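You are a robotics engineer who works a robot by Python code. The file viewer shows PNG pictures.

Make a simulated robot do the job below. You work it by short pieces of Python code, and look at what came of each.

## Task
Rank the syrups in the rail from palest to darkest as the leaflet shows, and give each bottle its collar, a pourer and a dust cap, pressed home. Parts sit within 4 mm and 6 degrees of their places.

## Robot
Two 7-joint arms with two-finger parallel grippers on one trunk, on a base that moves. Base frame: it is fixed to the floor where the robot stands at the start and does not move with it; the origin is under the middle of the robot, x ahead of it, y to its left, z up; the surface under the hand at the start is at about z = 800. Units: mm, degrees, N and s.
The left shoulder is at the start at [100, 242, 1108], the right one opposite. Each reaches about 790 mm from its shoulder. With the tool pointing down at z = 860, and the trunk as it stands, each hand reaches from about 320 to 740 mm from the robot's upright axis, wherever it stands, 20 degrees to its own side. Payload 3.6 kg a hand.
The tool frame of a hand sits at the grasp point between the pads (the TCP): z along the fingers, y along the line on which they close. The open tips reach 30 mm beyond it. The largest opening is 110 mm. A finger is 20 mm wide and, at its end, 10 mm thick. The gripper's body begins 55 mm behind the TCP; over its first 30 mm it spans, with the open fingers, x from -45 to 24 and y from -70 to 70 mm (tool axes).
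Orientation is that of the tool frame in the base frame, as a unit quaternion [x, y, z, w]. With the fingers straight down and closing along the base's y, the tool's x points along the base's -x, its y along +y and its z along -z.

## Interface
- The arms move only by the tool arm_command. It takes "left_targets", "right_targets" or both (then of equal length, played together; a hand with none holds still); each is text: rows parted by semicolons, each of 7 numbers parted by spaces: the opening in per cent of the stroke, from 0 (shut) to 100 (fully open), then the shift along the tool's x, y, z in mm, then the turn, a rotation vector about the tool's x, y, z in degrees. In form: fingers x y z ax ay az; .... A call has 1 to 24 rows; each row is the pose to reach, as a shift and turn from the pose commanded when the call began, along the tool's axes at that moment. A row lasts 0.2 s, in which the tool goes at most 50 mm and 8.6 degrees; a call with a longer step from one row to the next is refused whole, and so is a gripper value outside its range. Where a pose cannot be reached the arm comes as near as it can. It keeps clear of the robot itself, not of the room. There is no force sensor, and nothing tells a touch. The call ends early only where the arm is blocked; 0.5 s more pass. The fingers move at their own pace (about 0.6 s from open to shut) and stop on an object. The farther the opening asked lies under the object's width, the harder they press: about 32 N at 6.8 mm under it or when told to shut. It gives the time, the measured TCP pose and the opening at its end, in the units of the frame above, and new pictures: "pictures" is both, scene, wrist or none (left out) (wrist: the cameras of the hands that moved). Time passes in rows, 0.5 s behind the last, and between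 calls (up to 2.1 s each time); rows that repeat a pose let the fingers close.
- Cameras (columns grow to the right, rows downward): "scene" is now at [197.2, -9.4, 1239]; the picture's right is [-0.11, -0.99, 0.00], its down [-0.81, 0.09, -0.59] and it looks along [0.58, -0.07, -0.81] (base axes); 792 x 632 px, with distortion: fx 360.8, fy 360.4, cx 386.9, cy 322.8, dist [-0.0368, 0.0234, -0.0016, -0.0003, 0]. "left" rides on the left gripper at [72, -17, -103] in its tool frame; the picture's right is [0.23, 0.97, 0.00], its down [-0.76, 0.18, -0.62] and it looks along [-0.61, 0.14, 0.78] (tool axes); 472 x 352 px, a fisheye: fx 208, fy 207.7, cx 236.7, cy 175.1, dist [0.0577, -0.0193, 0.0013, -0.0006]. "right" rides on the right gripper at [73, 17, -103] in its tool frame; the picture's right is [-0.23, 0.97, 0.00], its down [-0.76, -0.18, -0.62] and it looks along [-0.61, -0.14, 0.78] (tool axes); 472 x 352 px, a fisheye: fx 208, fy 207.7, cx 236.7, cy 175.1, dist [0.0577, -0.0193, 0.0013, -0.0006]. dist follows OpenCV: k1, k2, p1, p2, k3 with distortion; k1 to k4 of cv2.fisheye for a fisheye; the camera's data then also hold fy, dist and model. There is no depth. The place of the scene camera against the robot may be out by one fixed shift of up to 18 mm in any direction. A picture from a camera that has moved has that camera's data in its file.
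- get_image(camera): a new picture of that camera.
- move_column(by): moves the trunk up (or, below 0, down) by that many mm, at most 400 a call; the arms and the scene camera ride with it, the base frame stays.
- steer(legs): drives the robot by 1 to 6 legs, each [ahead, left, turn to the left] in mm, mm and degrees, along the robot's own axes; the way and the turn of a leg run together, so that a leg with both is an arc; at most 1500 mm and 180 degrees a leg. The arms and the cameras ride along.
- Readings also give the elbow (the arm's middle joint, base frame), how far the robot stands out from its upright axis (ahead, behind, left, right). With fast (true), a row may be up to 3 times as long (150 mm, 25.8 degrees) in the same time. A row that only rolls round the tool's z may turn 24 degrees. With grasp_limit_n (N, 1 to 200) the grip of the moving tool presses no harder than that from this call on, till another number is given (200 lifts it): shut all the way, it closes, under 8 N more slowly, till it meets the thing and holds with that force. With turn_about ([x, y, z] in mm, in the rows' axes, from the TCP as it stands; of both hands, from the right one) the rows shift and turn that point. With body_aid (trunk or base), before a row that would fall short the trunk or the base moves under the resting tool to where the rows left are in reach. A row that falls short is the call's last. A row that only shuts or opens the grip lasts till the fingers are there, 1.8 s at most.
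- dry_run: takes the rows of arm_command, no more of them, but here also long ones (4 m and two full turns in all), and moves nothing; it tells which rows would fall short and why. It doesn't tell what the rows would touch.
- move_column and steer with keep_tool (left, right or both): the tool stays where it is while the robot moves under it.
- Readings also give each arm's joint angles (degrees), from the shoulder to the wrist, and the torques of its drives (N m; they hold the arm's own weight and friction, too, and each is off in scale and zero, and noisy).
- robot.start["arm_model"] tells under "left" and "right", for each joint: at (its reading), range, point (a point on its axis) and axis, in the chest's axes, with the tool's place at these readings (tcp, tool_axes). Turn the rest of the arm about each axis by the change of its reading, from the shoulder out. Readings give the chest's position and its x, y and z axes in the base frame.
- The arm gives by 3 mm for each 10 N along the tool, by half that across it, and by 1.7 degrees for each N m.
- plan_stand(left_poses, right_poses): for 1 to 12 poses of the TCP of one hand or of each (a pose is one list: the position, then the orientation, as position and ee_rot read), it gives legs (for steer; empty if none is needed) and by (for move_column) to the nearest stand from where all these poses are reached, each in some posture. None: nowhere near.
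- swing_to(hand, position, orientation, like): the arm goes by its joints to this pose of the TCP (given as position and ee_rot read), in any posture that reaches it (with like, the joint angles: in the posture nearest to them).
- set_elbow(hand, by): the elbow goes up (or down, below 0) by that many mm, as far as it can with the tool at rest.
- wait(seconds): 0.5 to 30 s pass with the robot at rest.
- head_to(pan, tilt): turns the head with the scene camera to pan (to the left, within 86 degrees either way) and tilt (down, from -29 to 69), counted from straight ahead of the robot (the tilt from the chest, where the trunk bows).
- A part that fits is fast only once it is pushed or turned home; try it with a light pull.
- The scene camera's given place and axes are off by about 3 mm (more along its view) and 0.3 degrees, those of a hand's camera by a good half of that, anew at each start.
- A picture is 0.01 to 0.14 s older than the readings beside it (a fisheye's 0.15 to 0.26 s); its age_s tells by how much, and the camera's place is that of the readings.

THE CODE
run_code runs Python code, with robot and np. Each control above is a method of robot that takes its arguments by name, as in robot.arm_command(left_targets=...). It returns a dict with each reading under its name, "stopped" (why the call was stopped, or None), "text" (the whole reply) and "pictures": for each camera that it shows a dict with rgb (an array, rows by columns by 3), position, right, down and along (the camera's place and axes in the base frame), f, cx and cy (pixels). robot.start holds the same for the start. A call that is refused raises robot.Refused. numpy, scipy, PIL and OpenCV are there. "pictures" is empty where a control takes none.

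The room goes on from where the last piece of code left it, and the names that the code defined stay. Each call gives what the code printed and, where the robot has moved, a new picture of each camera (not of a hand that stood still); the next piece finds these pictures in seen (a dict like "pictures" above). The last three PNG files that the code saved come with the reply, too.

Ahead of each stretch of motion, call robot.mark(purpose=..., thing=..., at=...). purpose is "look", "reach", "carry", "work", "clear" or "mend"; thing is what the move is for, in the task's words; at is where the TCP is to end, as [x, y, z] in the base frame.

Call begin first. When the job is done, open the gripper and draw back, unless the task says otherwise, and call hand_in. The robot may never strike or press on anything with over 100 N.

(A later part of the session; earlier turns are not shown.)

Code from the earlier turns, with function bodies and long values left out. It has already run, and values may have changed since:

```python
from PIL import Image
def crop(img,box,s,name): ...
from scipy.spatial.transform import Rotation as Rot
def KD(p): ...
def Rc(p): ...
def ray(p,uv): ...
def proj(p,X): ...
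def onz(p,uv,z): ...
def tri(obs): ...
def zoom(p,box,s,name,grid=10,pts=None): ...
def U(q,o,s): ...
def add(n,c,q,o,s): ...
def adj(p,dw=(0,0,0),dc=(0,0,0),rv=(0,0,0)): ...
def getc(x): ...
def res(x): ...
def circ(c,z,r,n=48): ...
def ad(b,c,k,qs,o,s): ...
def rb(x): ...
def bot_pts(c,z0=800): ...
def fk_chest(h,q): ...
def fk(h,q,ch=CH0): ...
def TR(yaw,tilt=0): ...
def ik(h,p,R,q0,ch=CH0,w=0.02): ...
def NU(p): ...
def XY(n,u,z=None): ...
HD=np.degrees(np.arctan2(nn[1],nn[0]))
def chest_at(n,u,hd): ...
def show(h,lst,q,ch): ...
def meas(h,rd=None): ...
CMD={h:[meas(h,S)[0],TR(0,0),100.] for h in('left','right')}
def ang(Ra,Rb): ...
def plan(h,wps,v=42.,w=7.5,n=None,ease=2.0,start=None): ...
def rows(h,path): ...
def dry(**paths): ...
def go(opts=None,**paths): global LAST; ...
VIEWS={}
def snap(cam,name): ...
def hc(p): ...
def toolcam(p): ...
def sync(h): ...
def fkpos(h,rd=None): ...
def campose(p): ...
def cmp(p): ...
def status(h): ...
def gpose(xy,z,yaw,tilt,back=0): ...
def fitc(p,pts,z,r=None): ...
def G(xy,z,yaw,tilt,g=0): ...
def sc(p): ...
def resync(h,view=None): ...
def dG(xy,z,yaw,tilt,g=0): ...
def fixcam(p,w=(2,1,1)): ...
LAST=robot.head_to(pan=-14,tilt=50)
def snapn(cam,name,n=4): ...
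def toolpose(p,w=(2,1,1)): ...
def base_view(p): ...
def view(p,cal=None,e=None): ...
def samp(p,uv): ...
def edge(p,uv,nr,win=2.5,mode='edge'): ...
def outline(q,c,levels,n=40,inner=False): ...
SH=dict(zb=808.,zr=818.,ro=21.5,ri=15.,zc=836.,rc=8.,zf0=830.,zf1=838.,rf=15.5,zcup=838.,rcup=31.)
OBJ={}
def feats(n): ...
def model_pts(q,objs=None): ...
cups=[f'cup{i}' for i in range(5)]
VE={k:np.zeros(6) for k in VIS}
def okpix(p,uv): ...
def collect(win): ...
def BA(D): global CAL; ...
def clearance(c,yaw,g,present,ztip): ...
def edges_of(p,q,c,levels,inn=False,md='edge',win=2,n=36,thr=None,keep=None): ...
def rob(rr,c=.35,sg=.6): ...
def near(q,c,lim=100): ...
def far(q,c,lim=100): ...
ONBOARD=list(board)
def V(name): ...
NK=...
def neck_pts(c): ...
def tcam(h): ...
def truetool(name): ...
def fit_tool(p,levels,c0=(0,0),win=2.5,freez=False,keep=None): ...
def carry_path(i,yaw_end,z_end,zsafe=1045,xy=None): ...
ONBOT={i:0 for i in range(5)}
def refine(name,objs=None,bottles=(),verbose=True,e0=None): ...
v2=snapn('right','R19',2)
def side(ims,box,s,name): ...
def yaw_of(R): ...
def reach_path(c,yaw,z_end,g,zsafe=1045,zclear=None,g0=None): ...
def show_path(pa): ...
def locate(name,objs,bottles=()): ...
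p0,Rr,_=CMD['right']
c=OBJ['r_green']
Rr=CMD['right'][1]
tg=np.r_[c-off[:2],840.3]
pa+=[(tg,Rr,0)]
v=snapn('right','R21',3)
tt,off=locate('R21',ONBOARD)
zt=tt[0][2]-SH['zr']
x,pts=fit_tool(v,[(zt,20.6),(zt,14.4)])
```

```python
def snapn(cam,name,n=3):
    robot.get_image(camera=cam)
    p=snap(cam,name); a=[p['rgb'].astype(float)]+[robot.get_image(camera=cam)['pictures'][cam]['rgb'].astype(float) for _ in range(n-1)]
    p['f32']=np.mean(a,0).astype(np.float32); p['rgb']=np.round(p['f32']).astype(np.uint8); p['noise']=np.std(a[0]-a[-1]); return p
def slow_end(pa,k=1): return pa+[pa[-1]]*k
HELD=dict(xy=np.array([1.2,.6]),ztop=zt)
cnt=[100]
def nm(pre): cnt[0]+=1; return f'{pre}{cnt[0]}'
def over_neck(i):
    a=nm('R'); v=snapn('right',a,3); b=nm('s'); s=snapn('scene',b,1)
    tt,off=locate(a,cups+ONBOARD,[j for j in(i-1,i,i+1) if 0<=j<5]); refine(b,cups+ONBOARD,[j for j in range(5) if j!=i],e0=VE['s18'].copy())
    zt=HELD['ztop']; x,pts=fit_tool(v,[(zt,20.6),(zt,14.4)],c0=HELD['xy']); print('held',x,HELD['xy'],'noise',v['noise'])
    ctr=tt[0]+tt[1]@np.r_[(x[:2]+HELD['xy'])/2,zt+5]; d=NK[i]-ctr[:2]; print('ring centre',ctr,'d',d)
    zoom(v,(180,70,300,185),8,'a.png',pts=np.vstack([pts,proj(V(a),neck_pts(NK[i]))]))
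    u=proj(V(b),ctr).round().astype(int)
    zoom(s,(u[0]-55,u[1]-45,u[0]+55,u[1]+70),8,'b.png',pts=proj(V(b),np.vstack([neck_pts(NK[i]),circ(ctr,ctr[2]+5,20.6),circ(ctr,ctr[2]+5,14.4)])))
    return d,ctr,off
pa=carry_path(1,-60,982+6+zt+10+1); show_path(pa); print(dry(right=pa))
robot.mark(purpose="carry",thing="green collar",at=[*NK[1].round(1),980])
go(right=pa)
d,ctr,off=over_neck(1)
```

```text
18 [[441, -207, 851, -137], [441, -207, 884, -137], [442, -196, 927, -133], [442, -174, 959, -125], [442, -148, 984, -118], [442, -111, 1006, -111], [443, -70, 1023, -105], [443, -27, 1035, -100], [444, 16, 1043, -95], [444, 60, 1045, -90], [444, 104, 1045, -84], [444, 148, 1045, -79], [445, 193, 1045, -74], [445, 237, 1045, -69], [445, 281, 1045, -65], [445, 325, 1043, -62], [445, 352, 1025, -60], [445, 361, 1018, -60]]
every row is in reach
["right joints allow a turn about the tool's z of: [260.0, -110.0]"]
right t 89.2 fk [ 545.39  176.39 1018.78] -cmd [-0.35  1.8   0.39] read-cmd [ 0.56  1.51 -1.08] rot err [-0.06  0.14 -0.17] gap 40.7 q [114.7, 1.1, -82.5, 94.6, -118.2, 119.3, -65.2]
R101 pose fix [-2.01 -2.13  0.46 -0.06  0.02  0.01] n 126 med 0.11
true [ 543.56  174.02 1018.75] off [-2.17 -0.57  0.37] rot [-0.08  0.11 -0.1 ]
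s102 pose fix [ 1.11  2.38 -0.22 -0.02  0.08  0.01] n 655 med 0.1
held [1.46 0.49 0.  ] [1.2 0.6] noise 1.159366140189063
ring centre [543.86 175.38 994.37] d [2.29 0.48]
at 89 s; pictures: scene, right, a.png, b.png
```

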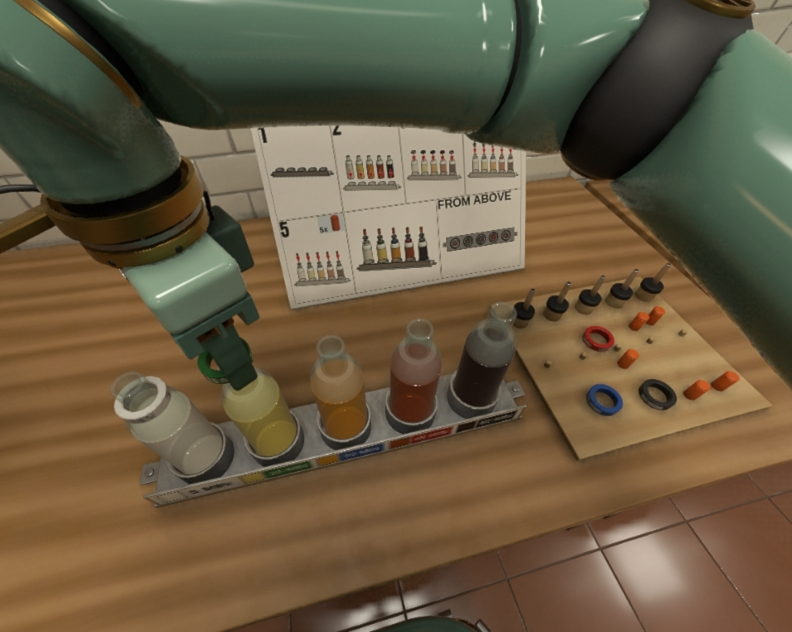

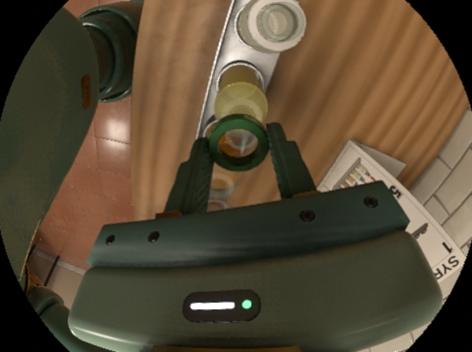

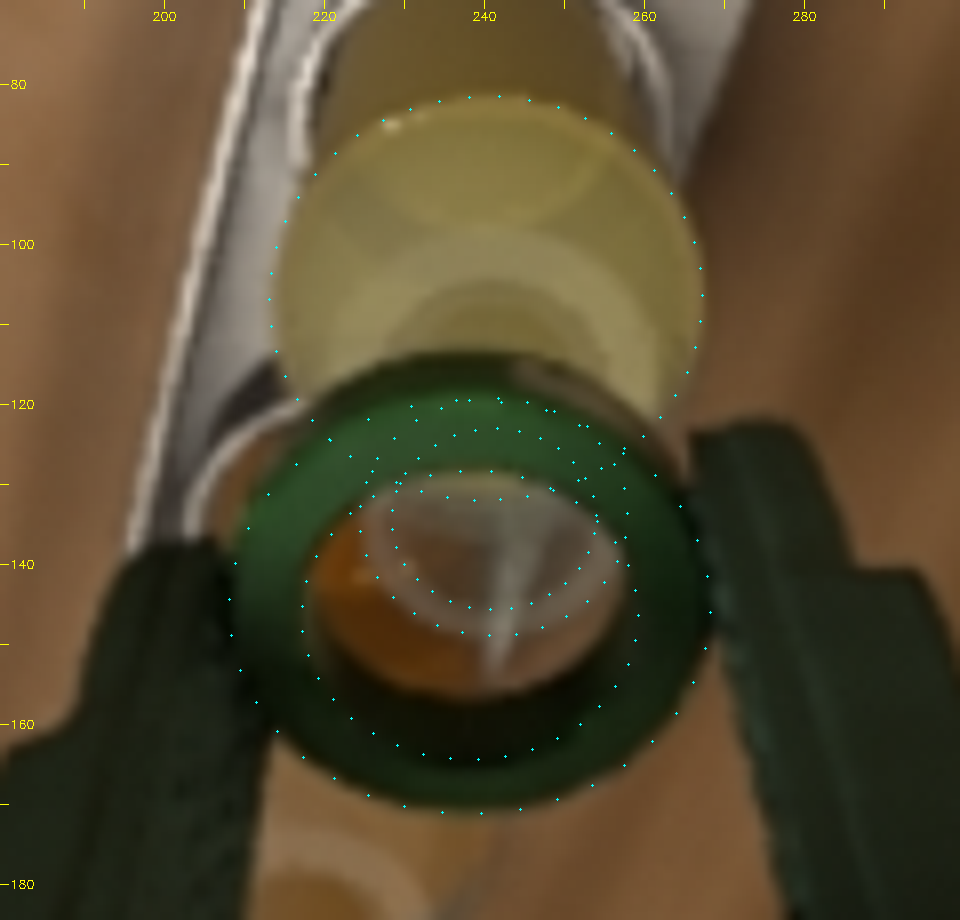

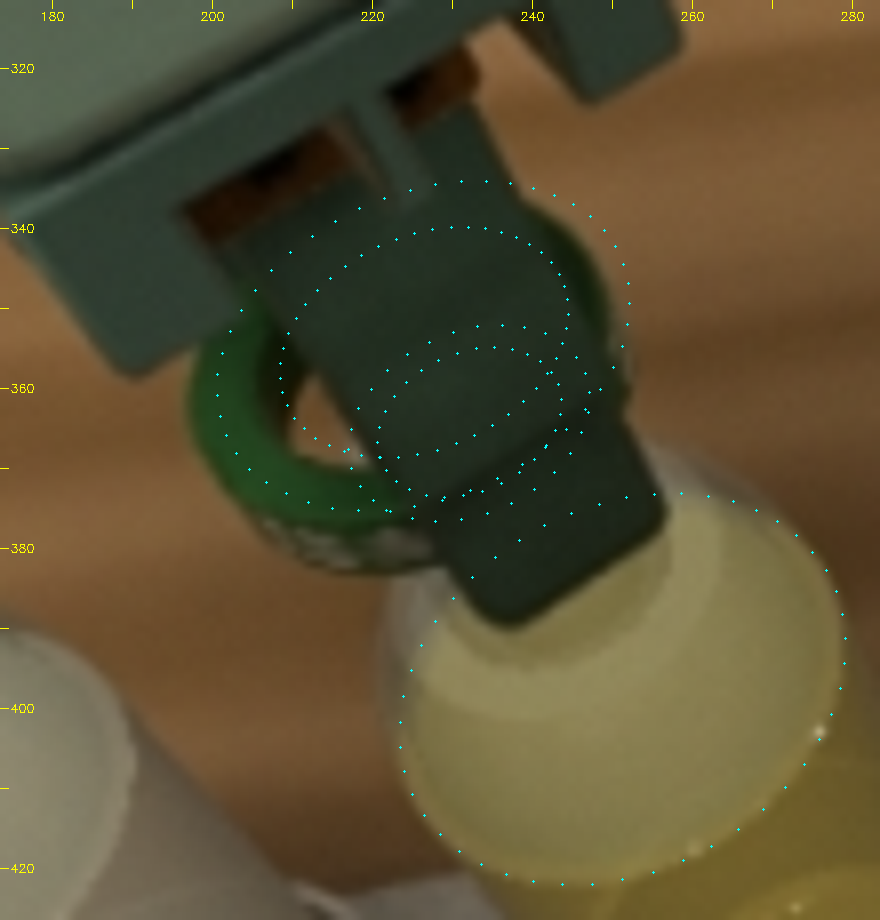

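```python
old=VIEWS['R101']
d,ctr,off=over_neck(1)
new=VIEWS[f'R{cnt[0]-1}']; print(old['position'],new['position'],np.std(old['f32']-new['f32']),old['age_s'],new['age_s'])
```

```text
R103 pose fix [-1.98 -2.14  0.51 -0.06  0.02  0.01] n 125 med 0.11
true [ 543.59  174.02 1018.8 ] off [-2.15 -0.57  0.42] rot [-0.08  0.11 -0.1 ]
s104 pose fix [ 1.11  2.38 -0.22 -0.02  0.08  0.01] n 656 med 0.1
held [1.44 0.51 0.  ] [1.2 0.6] noise 1.0947016867771213
ring centre [543.9  175.37 994.42] d [2.25 0.49]
[ 551.3  250.5 1120.7] [ 551.3  250.5 1120.7] 3.9119666 0.229 0.229
at 89 s; pictures: a.png, b.png
```

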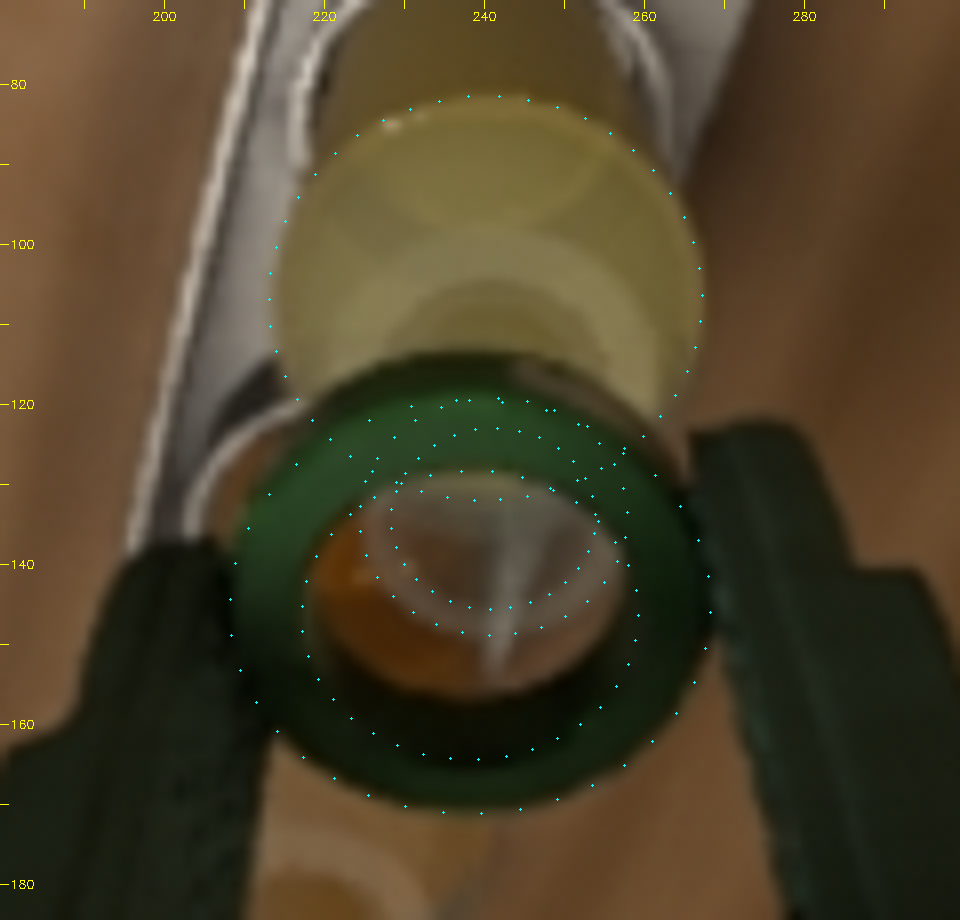

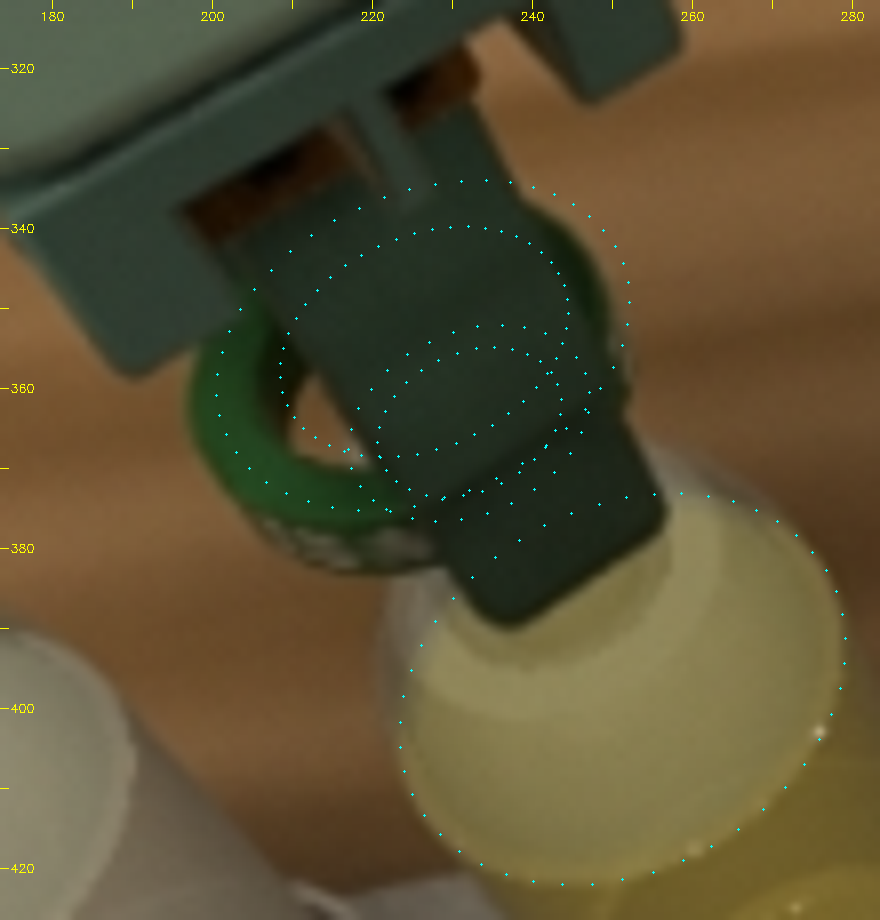

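```python
def settle():
    global LAST
    LAST=robot.wait(seconds=0.5)
settle(); status('right')
d,ctr,off=over_neck(1)
```

```text
right t 89.7 fk [ 545.87  176.   1018.92] -cmd [0.14 1.41 0.54] read-cmd [ 0.66  1.41 -0.98] rot err [-0.    0.06 -0.21] gap 40.7 q [114.7, 1.2, -82.5, 94.6, -118.2, 119.2, -65.2]
R105 pose fix [-1.08 -0.21 -0.86  0.01  0.06  0.03] n 127 med 0.19
true [ 544.9   175.82 1017.47] off [-0.84  1.23 -0.91] rot [ 0.05  0.02 -0.15]
s106 pose fix [ 1.01  2.43 -0.2  -0.01  0.07  0.01] n 656 med 0.1
held [1.42 0.55 0.  ] [1.2 0.6] noise 4.162036797916511
ring centre [545.26 177.22 993.09] d [ 0.89 -1.36]
at 90 s; pictures: scene, a.png, b.png
```

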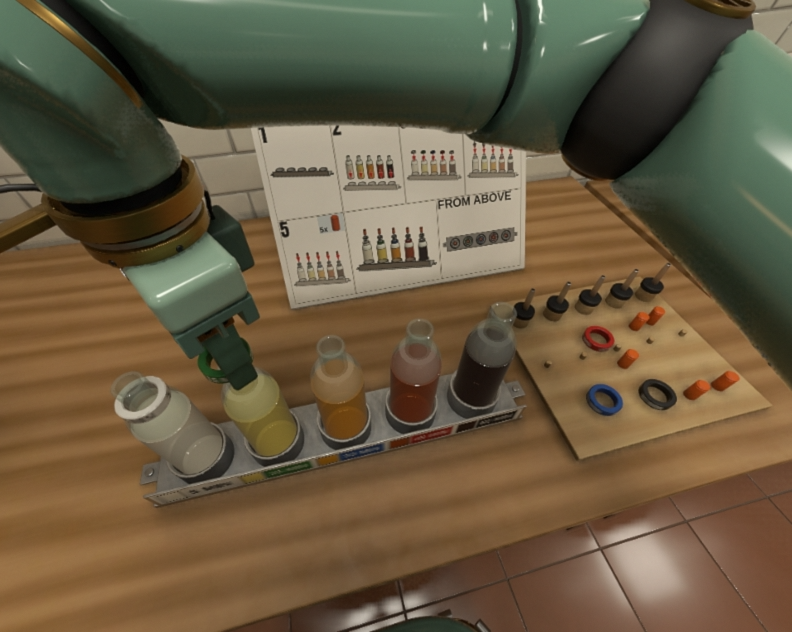

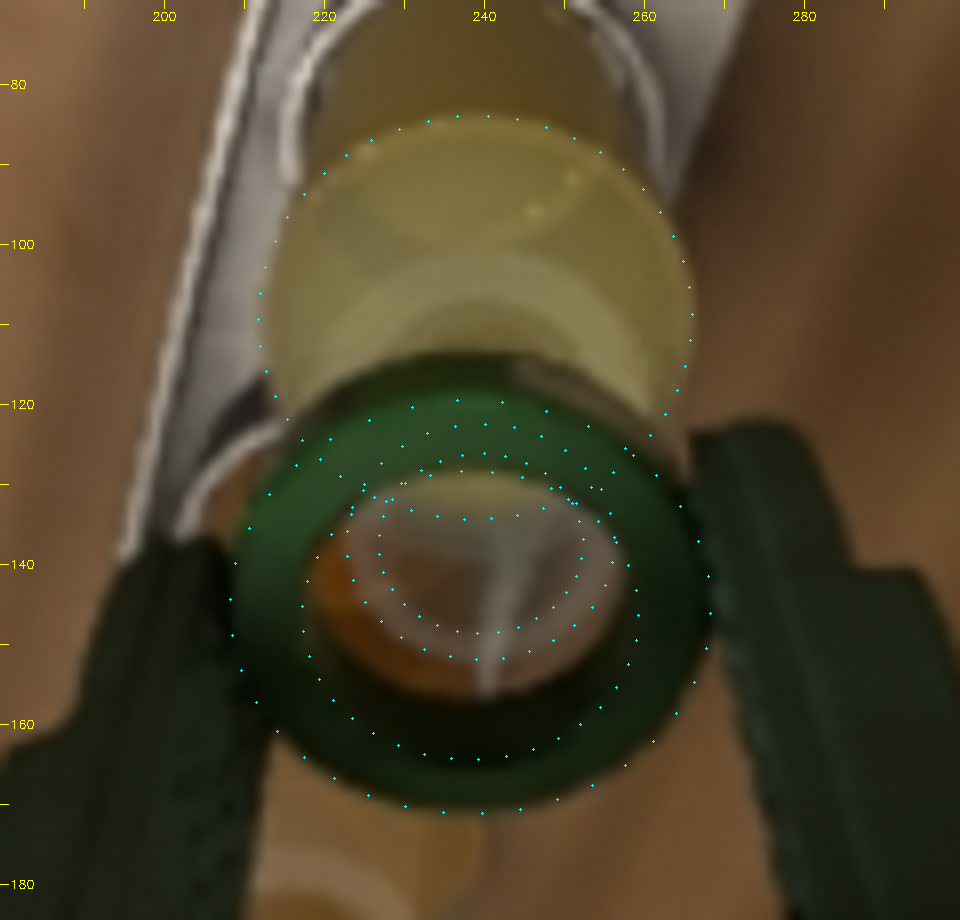

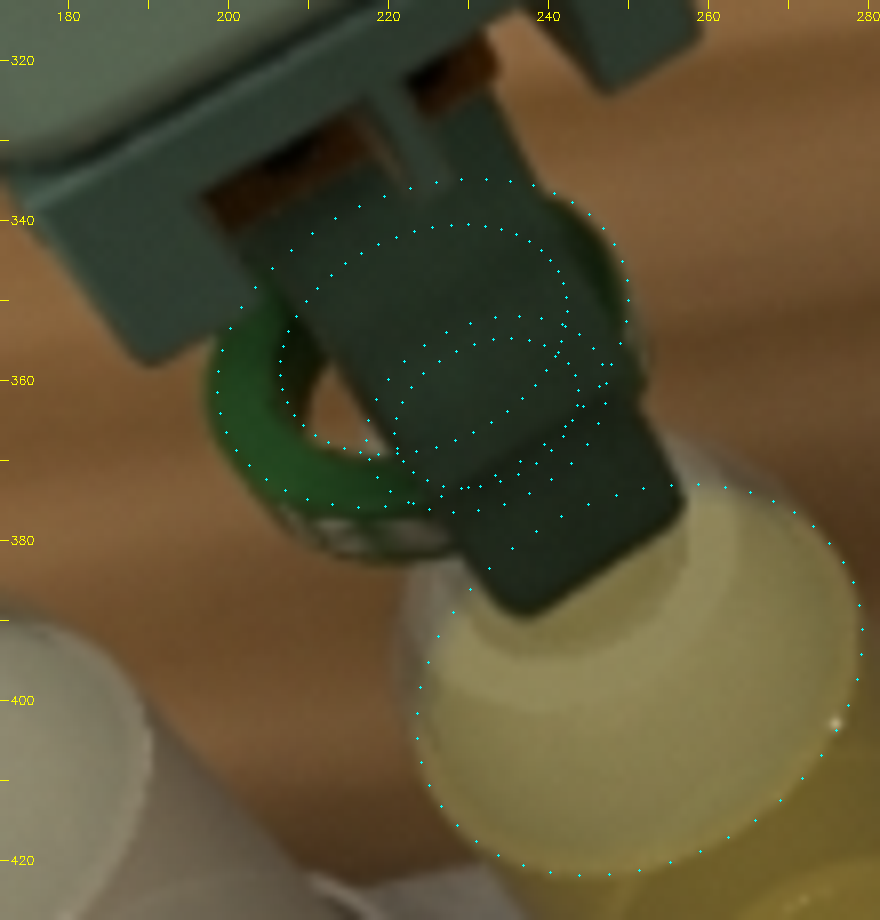

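```python
def dzf(): return (2*fkpos('right')[0][2]+meas('right')[0][2]+1.2)/3-CMD['right'][0][2]
def seat_collar(i,d,off,name):
    p0,Rr,_=CMD['right']; xy=p0[:2]+d; zb=HELD['ztop']+10-off[2]; z0=dzf()
    go(right=[(np.r_[xy,p0[2]-1.5],Rr,0),(np.r_[xy,982+zb],Rr,0),(np.r_[xy,975+zb],Rr,0)])
    print('catch check',dzf()-z0); assert dzf()-z0<2.5
    robot.mark(purpose="work",thing=name,at=[*NK[i].round(1),round(950+zb)])
    go(right=[(np.r_[xy,z+zb],Rr,0) for z in(966,957,950,946.5)])
    print('press',dzf()-z0); assert 1<dzf()-z0<6.5
    robot.mark(purpose="clear",thing=name,at=[*NK[i].round(1),1025])
    go(right=[(np.r_[xy,950+zb],Rr,0),(np.r_[xy,950+zb],Rr,47)]); ONBOT[i]=1
def goto_part(n,yaw,z_end,g,name,zg,**kw):
    c=OBJ[n]; pa=reach_path(c,yaw,z_end,g,**kw); show_path(pa); t=dry(right=pa+[(np.r_[c,zg],TR(HD+yaw),g)]); print(t); assert t.startswith('every')
    robot.mark(purpose="reach",thing=name,at=[*c.round(1),zg])
    go(right=pa); settle()
    a=nm('R'); v=snapn('right',a,2); tt,off=locate(a,ONBOARD)
    zoom(v,(120,40,360,220),5,'a.png',pts=model_pts(V(a),ONBOARD)); return off
seat_collar(1,np.array([.9,-1.7]),off,'green collar')
off=goto_part('r_blue',-65,876,49,'blue collar',842)
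```

```text
["right joints allow a turn about the tool's z of: [260.0, -110.0]"]
right t 90.6 fk [ 547.93  173.53 1005.19] -cmd [ 1.29  0.64 -0.1 ] read-cmd [ 2.16 -0.19 -1.79] rot err [-0.03  0.08 -0.34] gap 40.7 q [113.2, 1.6, -83.5, 95.2, -119.0, 117.9, -64.5]
catch check -0.6970030915633743
["right joints allow a turn about the tool's z of: [260.0, -110.0]"]
right t 91.7 fk [547.45 173.7  980.93] -cmd [0.81 0.81 4.13] read-cmd [2.06 0.31 4.01] rot err [ 0.   -0.07 -0.3 ] gap 40.7 q [110.5, 1.8, -85.2, 96.5, -120.5, 115.4, -62.6]
press 4.060721523173697
["right joints allow a turn about the tool's z of: [260.0, -110.0]"]
right t 92.3 fk [546.79 174.54 980.25] -cmd [ 0.15  1.65 -0.04] read-cmd [ 0.16  2.01 -0.69] rot err [0.01 0.07 0.21] gap 51.9 q [110.5, 1.7, -85.2, 96.6, -120.4, 115.4, -62.9]
15 [[446, 360, 991, -60], [446, 360, 1025, -60], [446, 321, 1045, -60], [446, 277, 1045, -61], [445, 232, 1045, -61], [444, 188, 1045, -62], [442, 143, 1045, -63], [439, 98, 1045, -63], [432, 54, 1045, -64], [421, 16, 1029, -64], [409, -13, 997, -65], [401, -38, 960, -65], [396, -56, 920, -65], [395, -59, 887, -65], [395, -59, 876, -65]]
every row is in reach
["right joints allow a turn about the tool's z of: [270.0, -70.0]"]
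right t 95.7 fk [ 346.54 -197.48  876.32] -cmd [0.1  1.29 0.32] read-cmd [-0.15  1.86 -1.  ] rot err [-0.15  0.15 -0.12] gap 53.6 q [100.9, 85.8, -96.6, 135.0, -127.8, 101.4, -96.6]
R107 pose fix [-1.34 -0.53 -0.35 -0.01 -0.03  0.01] n 91 med 0.11
true [ 345.61 -197.97  874.95] off [-0.84  0.8  -1.05] rot [-0.19  0.17 -0.09]
at 96 s; pictures: scene, right, a.png
```

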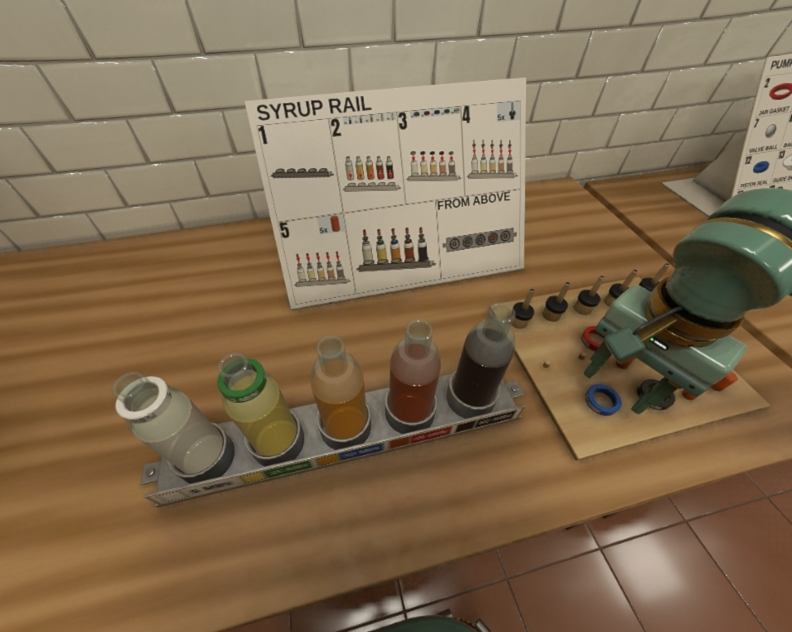

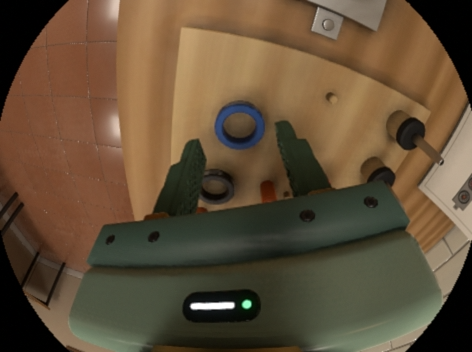

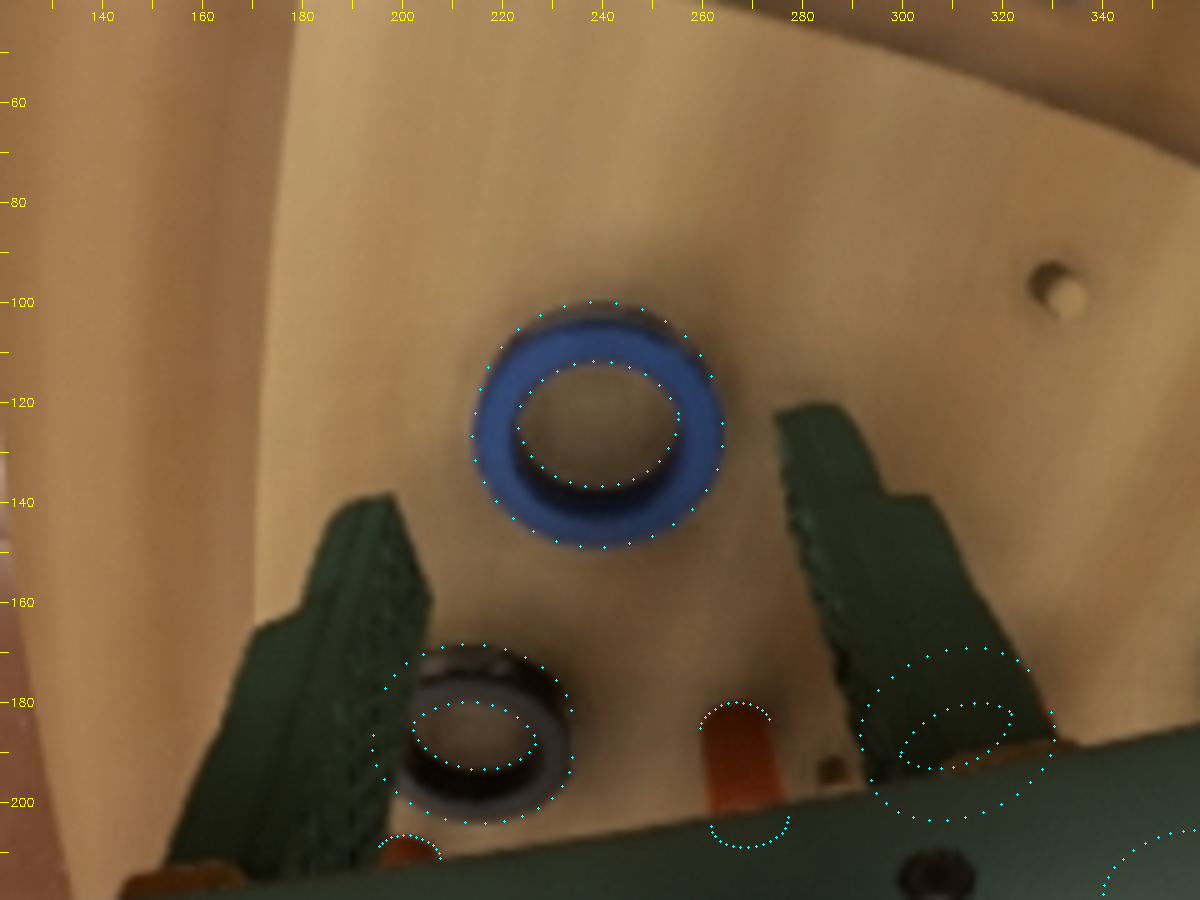

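```python
def absorb(off): CMD['right'][0]=CMD['right'][0]+off
def pick_collar(n,i,name,yaw_end):
    global HELD
    Rr=CMD['right'][1]; g=CMD['right'][2]; tg=np.r_[OBJ[n]-Rr[:2,:2]@[0,.4],841.3]
    pa=plan('right',[(tg,None,g)],v=18); pa+=[(tg,Rr,0)]
    go(right=pa); assert 39<LAST['right_finger_gap']<42.5
    ONBOARD.remove(n)
    a=nm('R'); v=snapn('right',a,2); tt,off=locate(a,ONBOARD)
    zt=tt[0][2]-SH['zr']; x,pts=fit_tool(v,[(zt,20.6),(zt,14.4)]); print('held',zt,x)
    zoom(v,(170,90,310,210),5,'c.png',pts=pts)
    HELD=dict(xy=x[:2],ztop=zt)
    pa=carry_path(i,yaw_end,982+6+zt+10); show_path(pa); t=dry(right=pa); print(t); assert t.startswith('every')
    robot.mark(purpose="carry",thing=name,at=[*NK[i].round(1),981])
    go(right=pa); settle()
    return over_neck(i)
absorb(off)
d,ctr,off=pick_collar('r_blue',2,'blue collar',-55)
```

```text
["right joints allow a turn about the tool's z of: [260.0, -80.0]"]
right t 98.3 fk [ 347.05 -198.67  842.17] -cmd [1.   0.12 0.87] read-cmd [ 2.25  0.79 -0.8 ] rot err [-0.04  0.27 -0.17] gap 40.0 q [96.0, 84.6, -99.0, 133.2, -130.0, 94.7, -93.4]
R108 pose fix [-1.08 -0.78 -0.72 -0.   -0.04  0.  ] n 38 med 0.2
true [ 346.43 -199.28  840.75] off [ 0.38 -0.49 -0.55] rot [-0.1   0.25 -0.14]
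held 20.61567149612256 [-0.2  -0.02 -0.  ]
13 [[395, -59, 852, -65], [395, -59, 886, -65], [397, -52, 929, -64], [402, -34, 970, -63], [410, -9, 1006, -62], [421, 22, 1035, -60], [432, 63, 1045, -59], [437, 108, 1045, -57], [441, 152, 1045, -56], [443, 196, 1045, -56], [444, 241, 1044, -55], [444, 269, 1026, -55], [444, 277, 1019, -55]]
every row is in reach
["right joints allow a turn about the tool's z of: [270.0, -100.0]"]
right t 101.4 fk [ 515.43   98.15 1019.14] -cmd [1.22 1.03 0.53] read-cmd [2.29 0.08 0.88] rot err [ 0.06  0.22 -0.24] gap 40.0 q [113.5, 16.4, -81.7, 108.6, -117.5, 120.2, -71.8]
R109 pose fix [-1.01 -0.   -0.24  0.03  0.06  0.01] n 134 med 0.22
true [ 515.25   97.88 1018.47] off [ 1.04  0.76 -0.14] rot [ 0.02  0.22 -0.25]
s110 pose fix [ 1.06  2.32 -0.16 -0.02  0.07  0.01] n 615 med 0.1
held [-0.3   0.53  0.  ] [-0.2  -0.02] noise 2.687922924893515
ring centre [515.46  97.7  992.86] d [-1.21 -0.78]
at 102 s; pictures: scene, right, c.png, a.png, b.png
```

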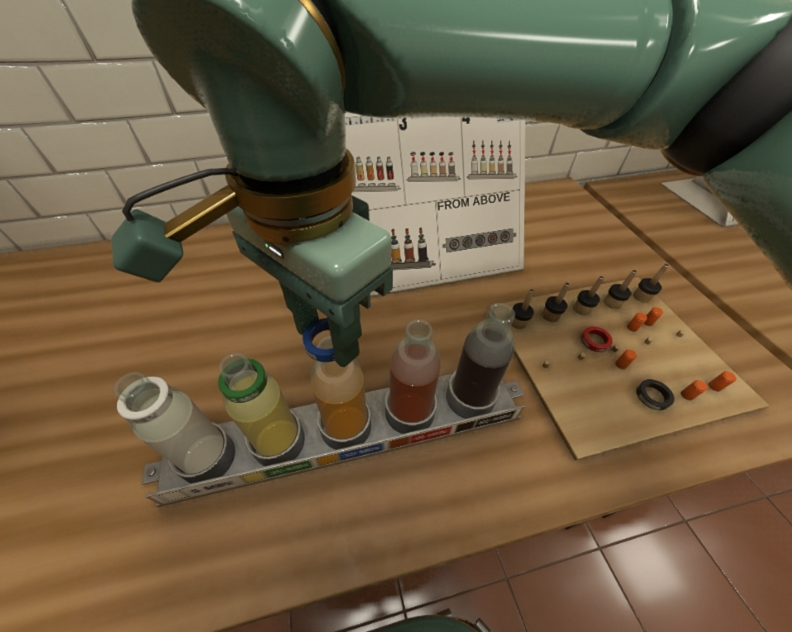

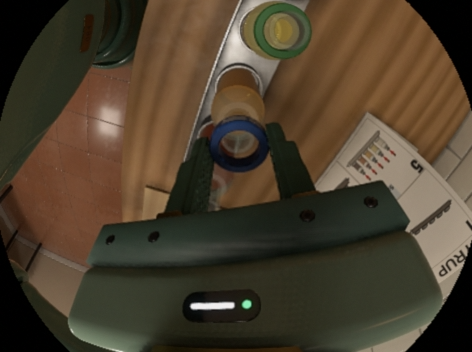

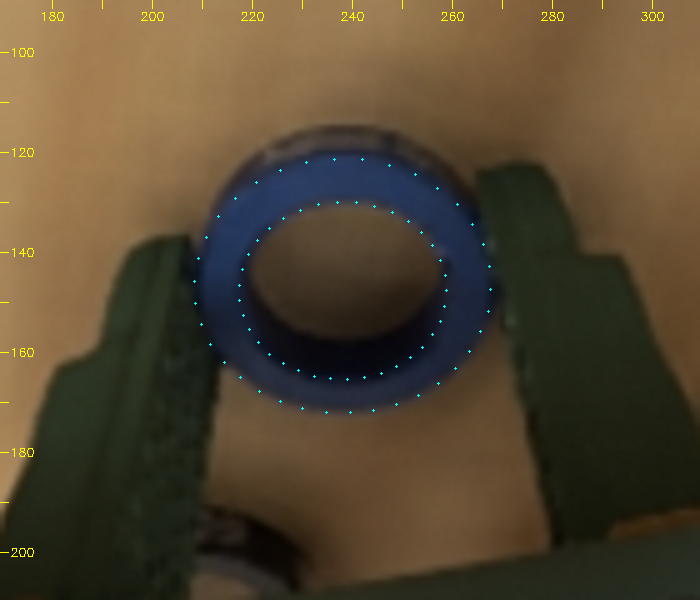

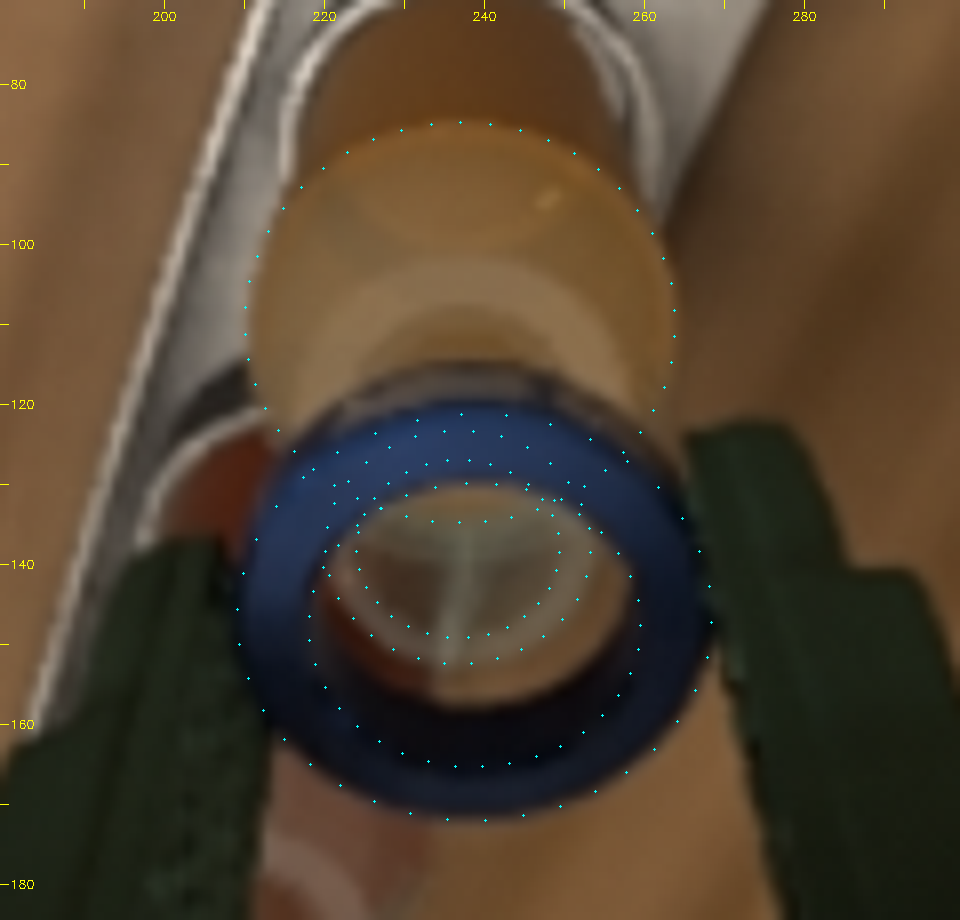

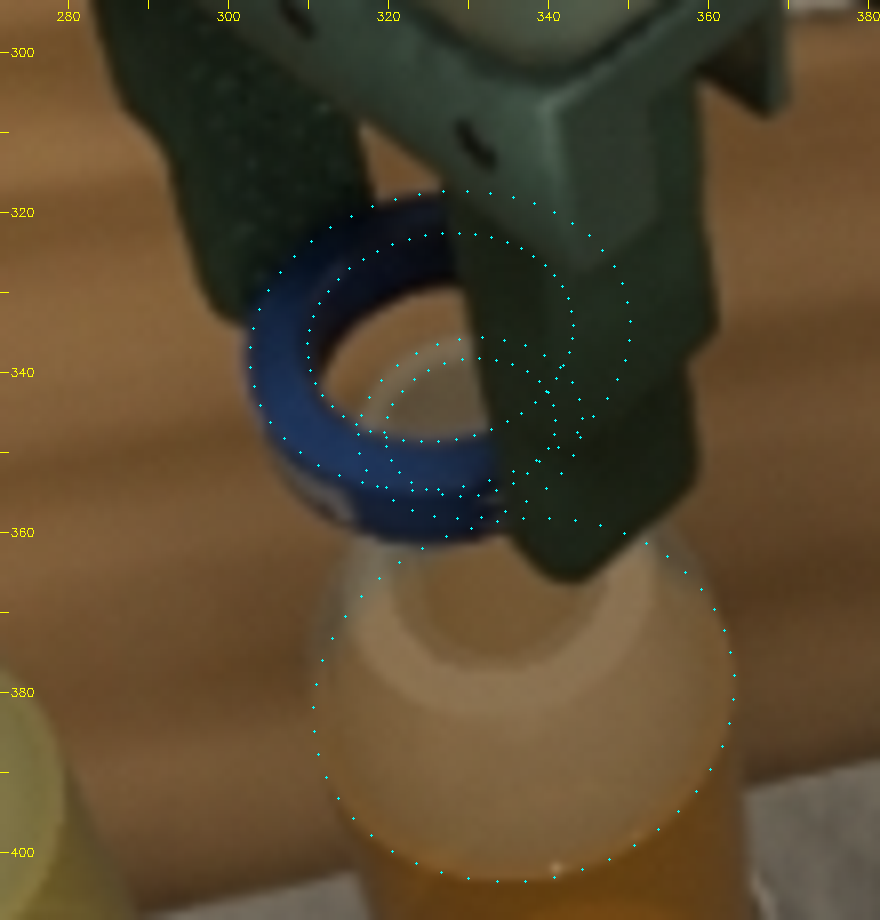

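```python
seat_collar(2,d+[-.1,-.2],off,'blue collar')
pres=[n for n in ONBOARD if n!='r_red']; yaws=np.arange(-100,-160,-5); cl=np.array([clearance(OBJ['r_red'],HD+y,50,pres,811) for y in yaws]); print(yaws,cl)
absorb(off*.5)
off=goto_part('r_red',-112,876,45.5,'red collar',842)
```

```text
["right joints allow a turn about the tool's z of: [270.0, -100.0]"]
right t 102.9 fk [ 514.43   96.48 1005.88] -cmd [1.53 0.34 0.12] read-cmd [ 2.6   0.36 -0.06] rot err [ 0.03  0.19 -0.22] gap 40.0 q [112.0, 16.9, -82.5, 109.8, -118.5, 119.0, -70.8]
catch check 0.05234691121222568
["right joints allow a turn about the tool's z of: [270.0, -110.0]"]
right t 103.9 fk [513.9   96.63 981.15] -cmd [1.   0.49 3.89] read-cmd [0.7  1.16 4.04] rot err [-0.04  0.15 -0.23] gap 40.0 q [109.3, 17.1, -84.4, 110.9, -120.4, 116.5, -69.1]
press 3.932305929533868
["right joints allow a turn about the tool's z of: [270.0, -110.0]"]
right t 104.7 fk [514.35  97.48 980.84] -cmd [1.45 1.34 0.09] read-cmd [ 1.8   0.56 -0.26] rot err [0.02 0.24 0.24] gap 52.2 q [109.4, 17.0, -84.4, 111.0, -120.2, 116.4, -69.3]
[-100 -105 -110 -115 -120 -125 -130 -135 -140 -145 -150 -155] [-0.18  3.63  5.25  4.67  3.85  4.03  5.04  4.76  5.52  6.05  6.23  6.07]
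14 [[443, 277, 992, -55], [443, 276, 1025, -55], [443, 238, 1045, -61], [445, 194, 1045, -67], [446, 149, 1045, -73], [450, 105, 1045, -80], [455, 61, 1045, -86], [462, 20, 1037, -94], [470, -16, 1013, -102], [477, -49, 984, -107], [483, -81, 954, -110], [486, -108, 920, -112], [487, -113, 887, -112], [487, -113, 876, -112]]
every row is in reach
["right joints allow a turn about the tool's z of: [240.0, -100.0]"]
right t 107.9 fk [ 412.84 -281.79  877.6 ] -cmd [0.34 0.47 1.6 ] read-cmd [ 1.2  -0.34 -0.1 ] rot err [ 0.08 -0.15 -0.34] gap 50.4 q [95.9, 77.5, -89.0, 110.3, -125.3, 102.3, -66.4]
R111 pose fix [-1.05 -0.87 -1.41 -0.02 -0.02  0.04] n 132 med 0.2
true [ 411.7  -282.69  875.71] off [-0.79 -0.43 -0.29] rot [-0.05 -0.16 -0.22]
at 108 s; pictures: scene, right, a.png
```

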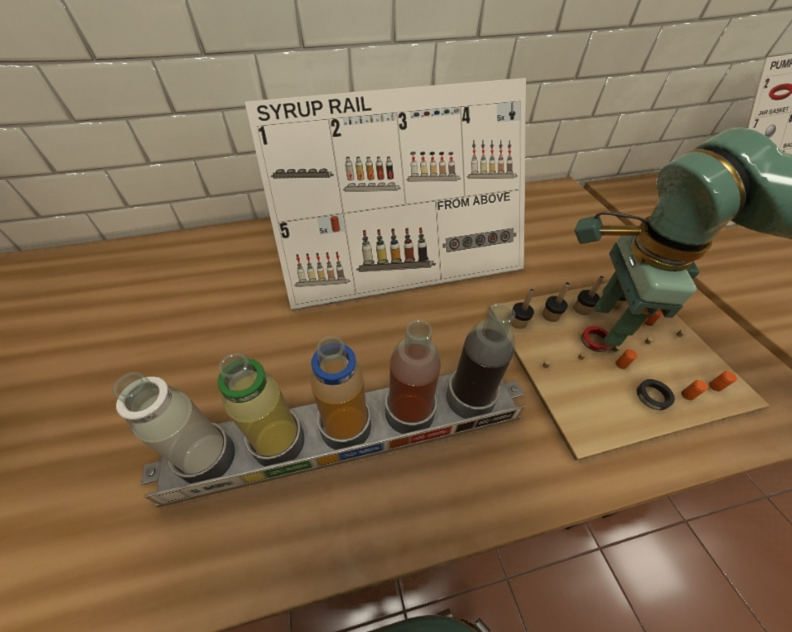

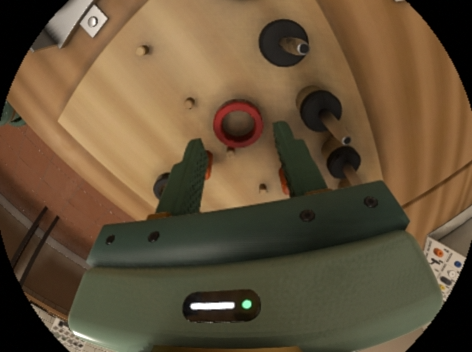

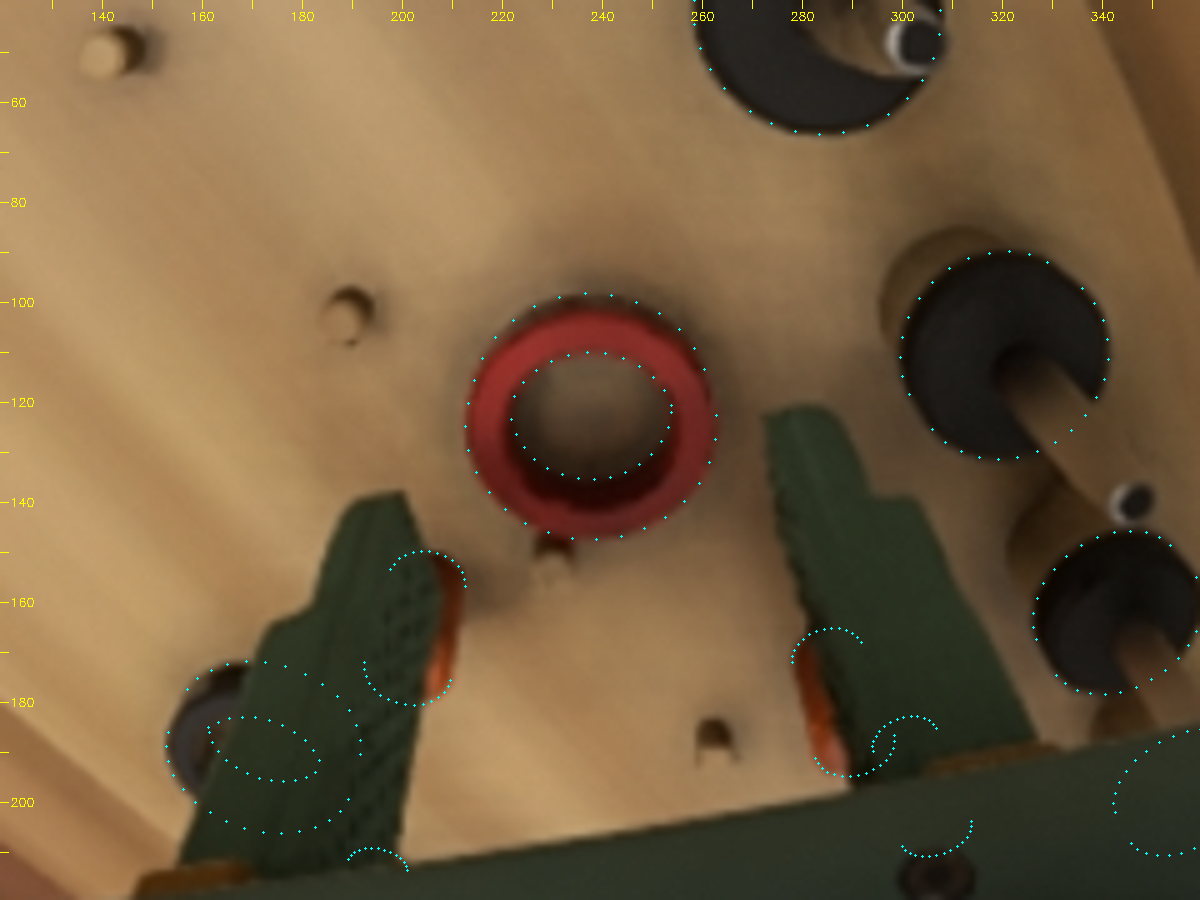

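```python
absorb(off)
d,ctr,off=pick_collar('r_red',3,'red collar',-65)
```

```text
["right joints allow a turn about the tool's z of: [240.0, -110.0]"]
right t 110.1 fk [ 413.71 -280.58  842.28] -cmd [1.51 1.41 0.98] read-cmd [ 1.49 -0.21  0.6 ] rot err [ 0.08  0.04 -0.24] gap 40.7 q [91.2, 76.3, -90.0, 109.0, -125.4, 96.0, -63.4]
R112 pose fix [-0.52 -0.51 -1.47 -0.01 -0.01  0.02] n 60 med 0.32
true [ 413.12 -281.78  840.56] off [ 0.91  0.21 -0.74] rot [ 0.09 -0.01 -0.22]
held 20.4268821992448 [-1.46  0.66 -0.  ]
13 [[487, -113, 852, -112], [487, -113, 883, -112], [485, -103, 922, -110], [482, -80, 956, -105], [478, -52, 986, -100], [471, -21, 1013, -95], [463, 13, 1035, -90], [455, 51, 1045, -84], [450, 86, 1045, -77], [445, 121, 1045, -70], [442, 161, 1042, -66], [442, 187, 1025, -65], [443, 195, 1018, -65]]
every row is in reach
["right joints allow a turn about the tool's z of: [260.0, -110.0]"]
right t 113.1 fk [ 483.74   22.32 1020.79] -cmd [0.71 1.78 2.37] read-cmd [0.97 0.96 1.27] rot err [-0.15  0.04  0.  ] gap 40.7 q [112.3, 31.7, -79.7, 118.9, -118.5, 123.5, -68.7]
R113 pose fix [-0.22 -0.53  0.09  0.01  0.01  0.01] n 123 med 0.24
true [ 483.94   20.82 1020.41] off [0.92 0.27 1.98] rot [-0.08  0.04 -0.07]
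s114 pose fix [ 0.97  2.35 -0.16 -0.01  0.06  0.02] n 573 med 0.1
held [-1.13  0.44  0.  ] [-1.46  0.66] noise 5.4489589394875555
ring centre [484.56  19.52 994.98] d [-0.77 -0.4 ]
at 114 s; pictures: scene, right, c.png, a.png, b.png
```

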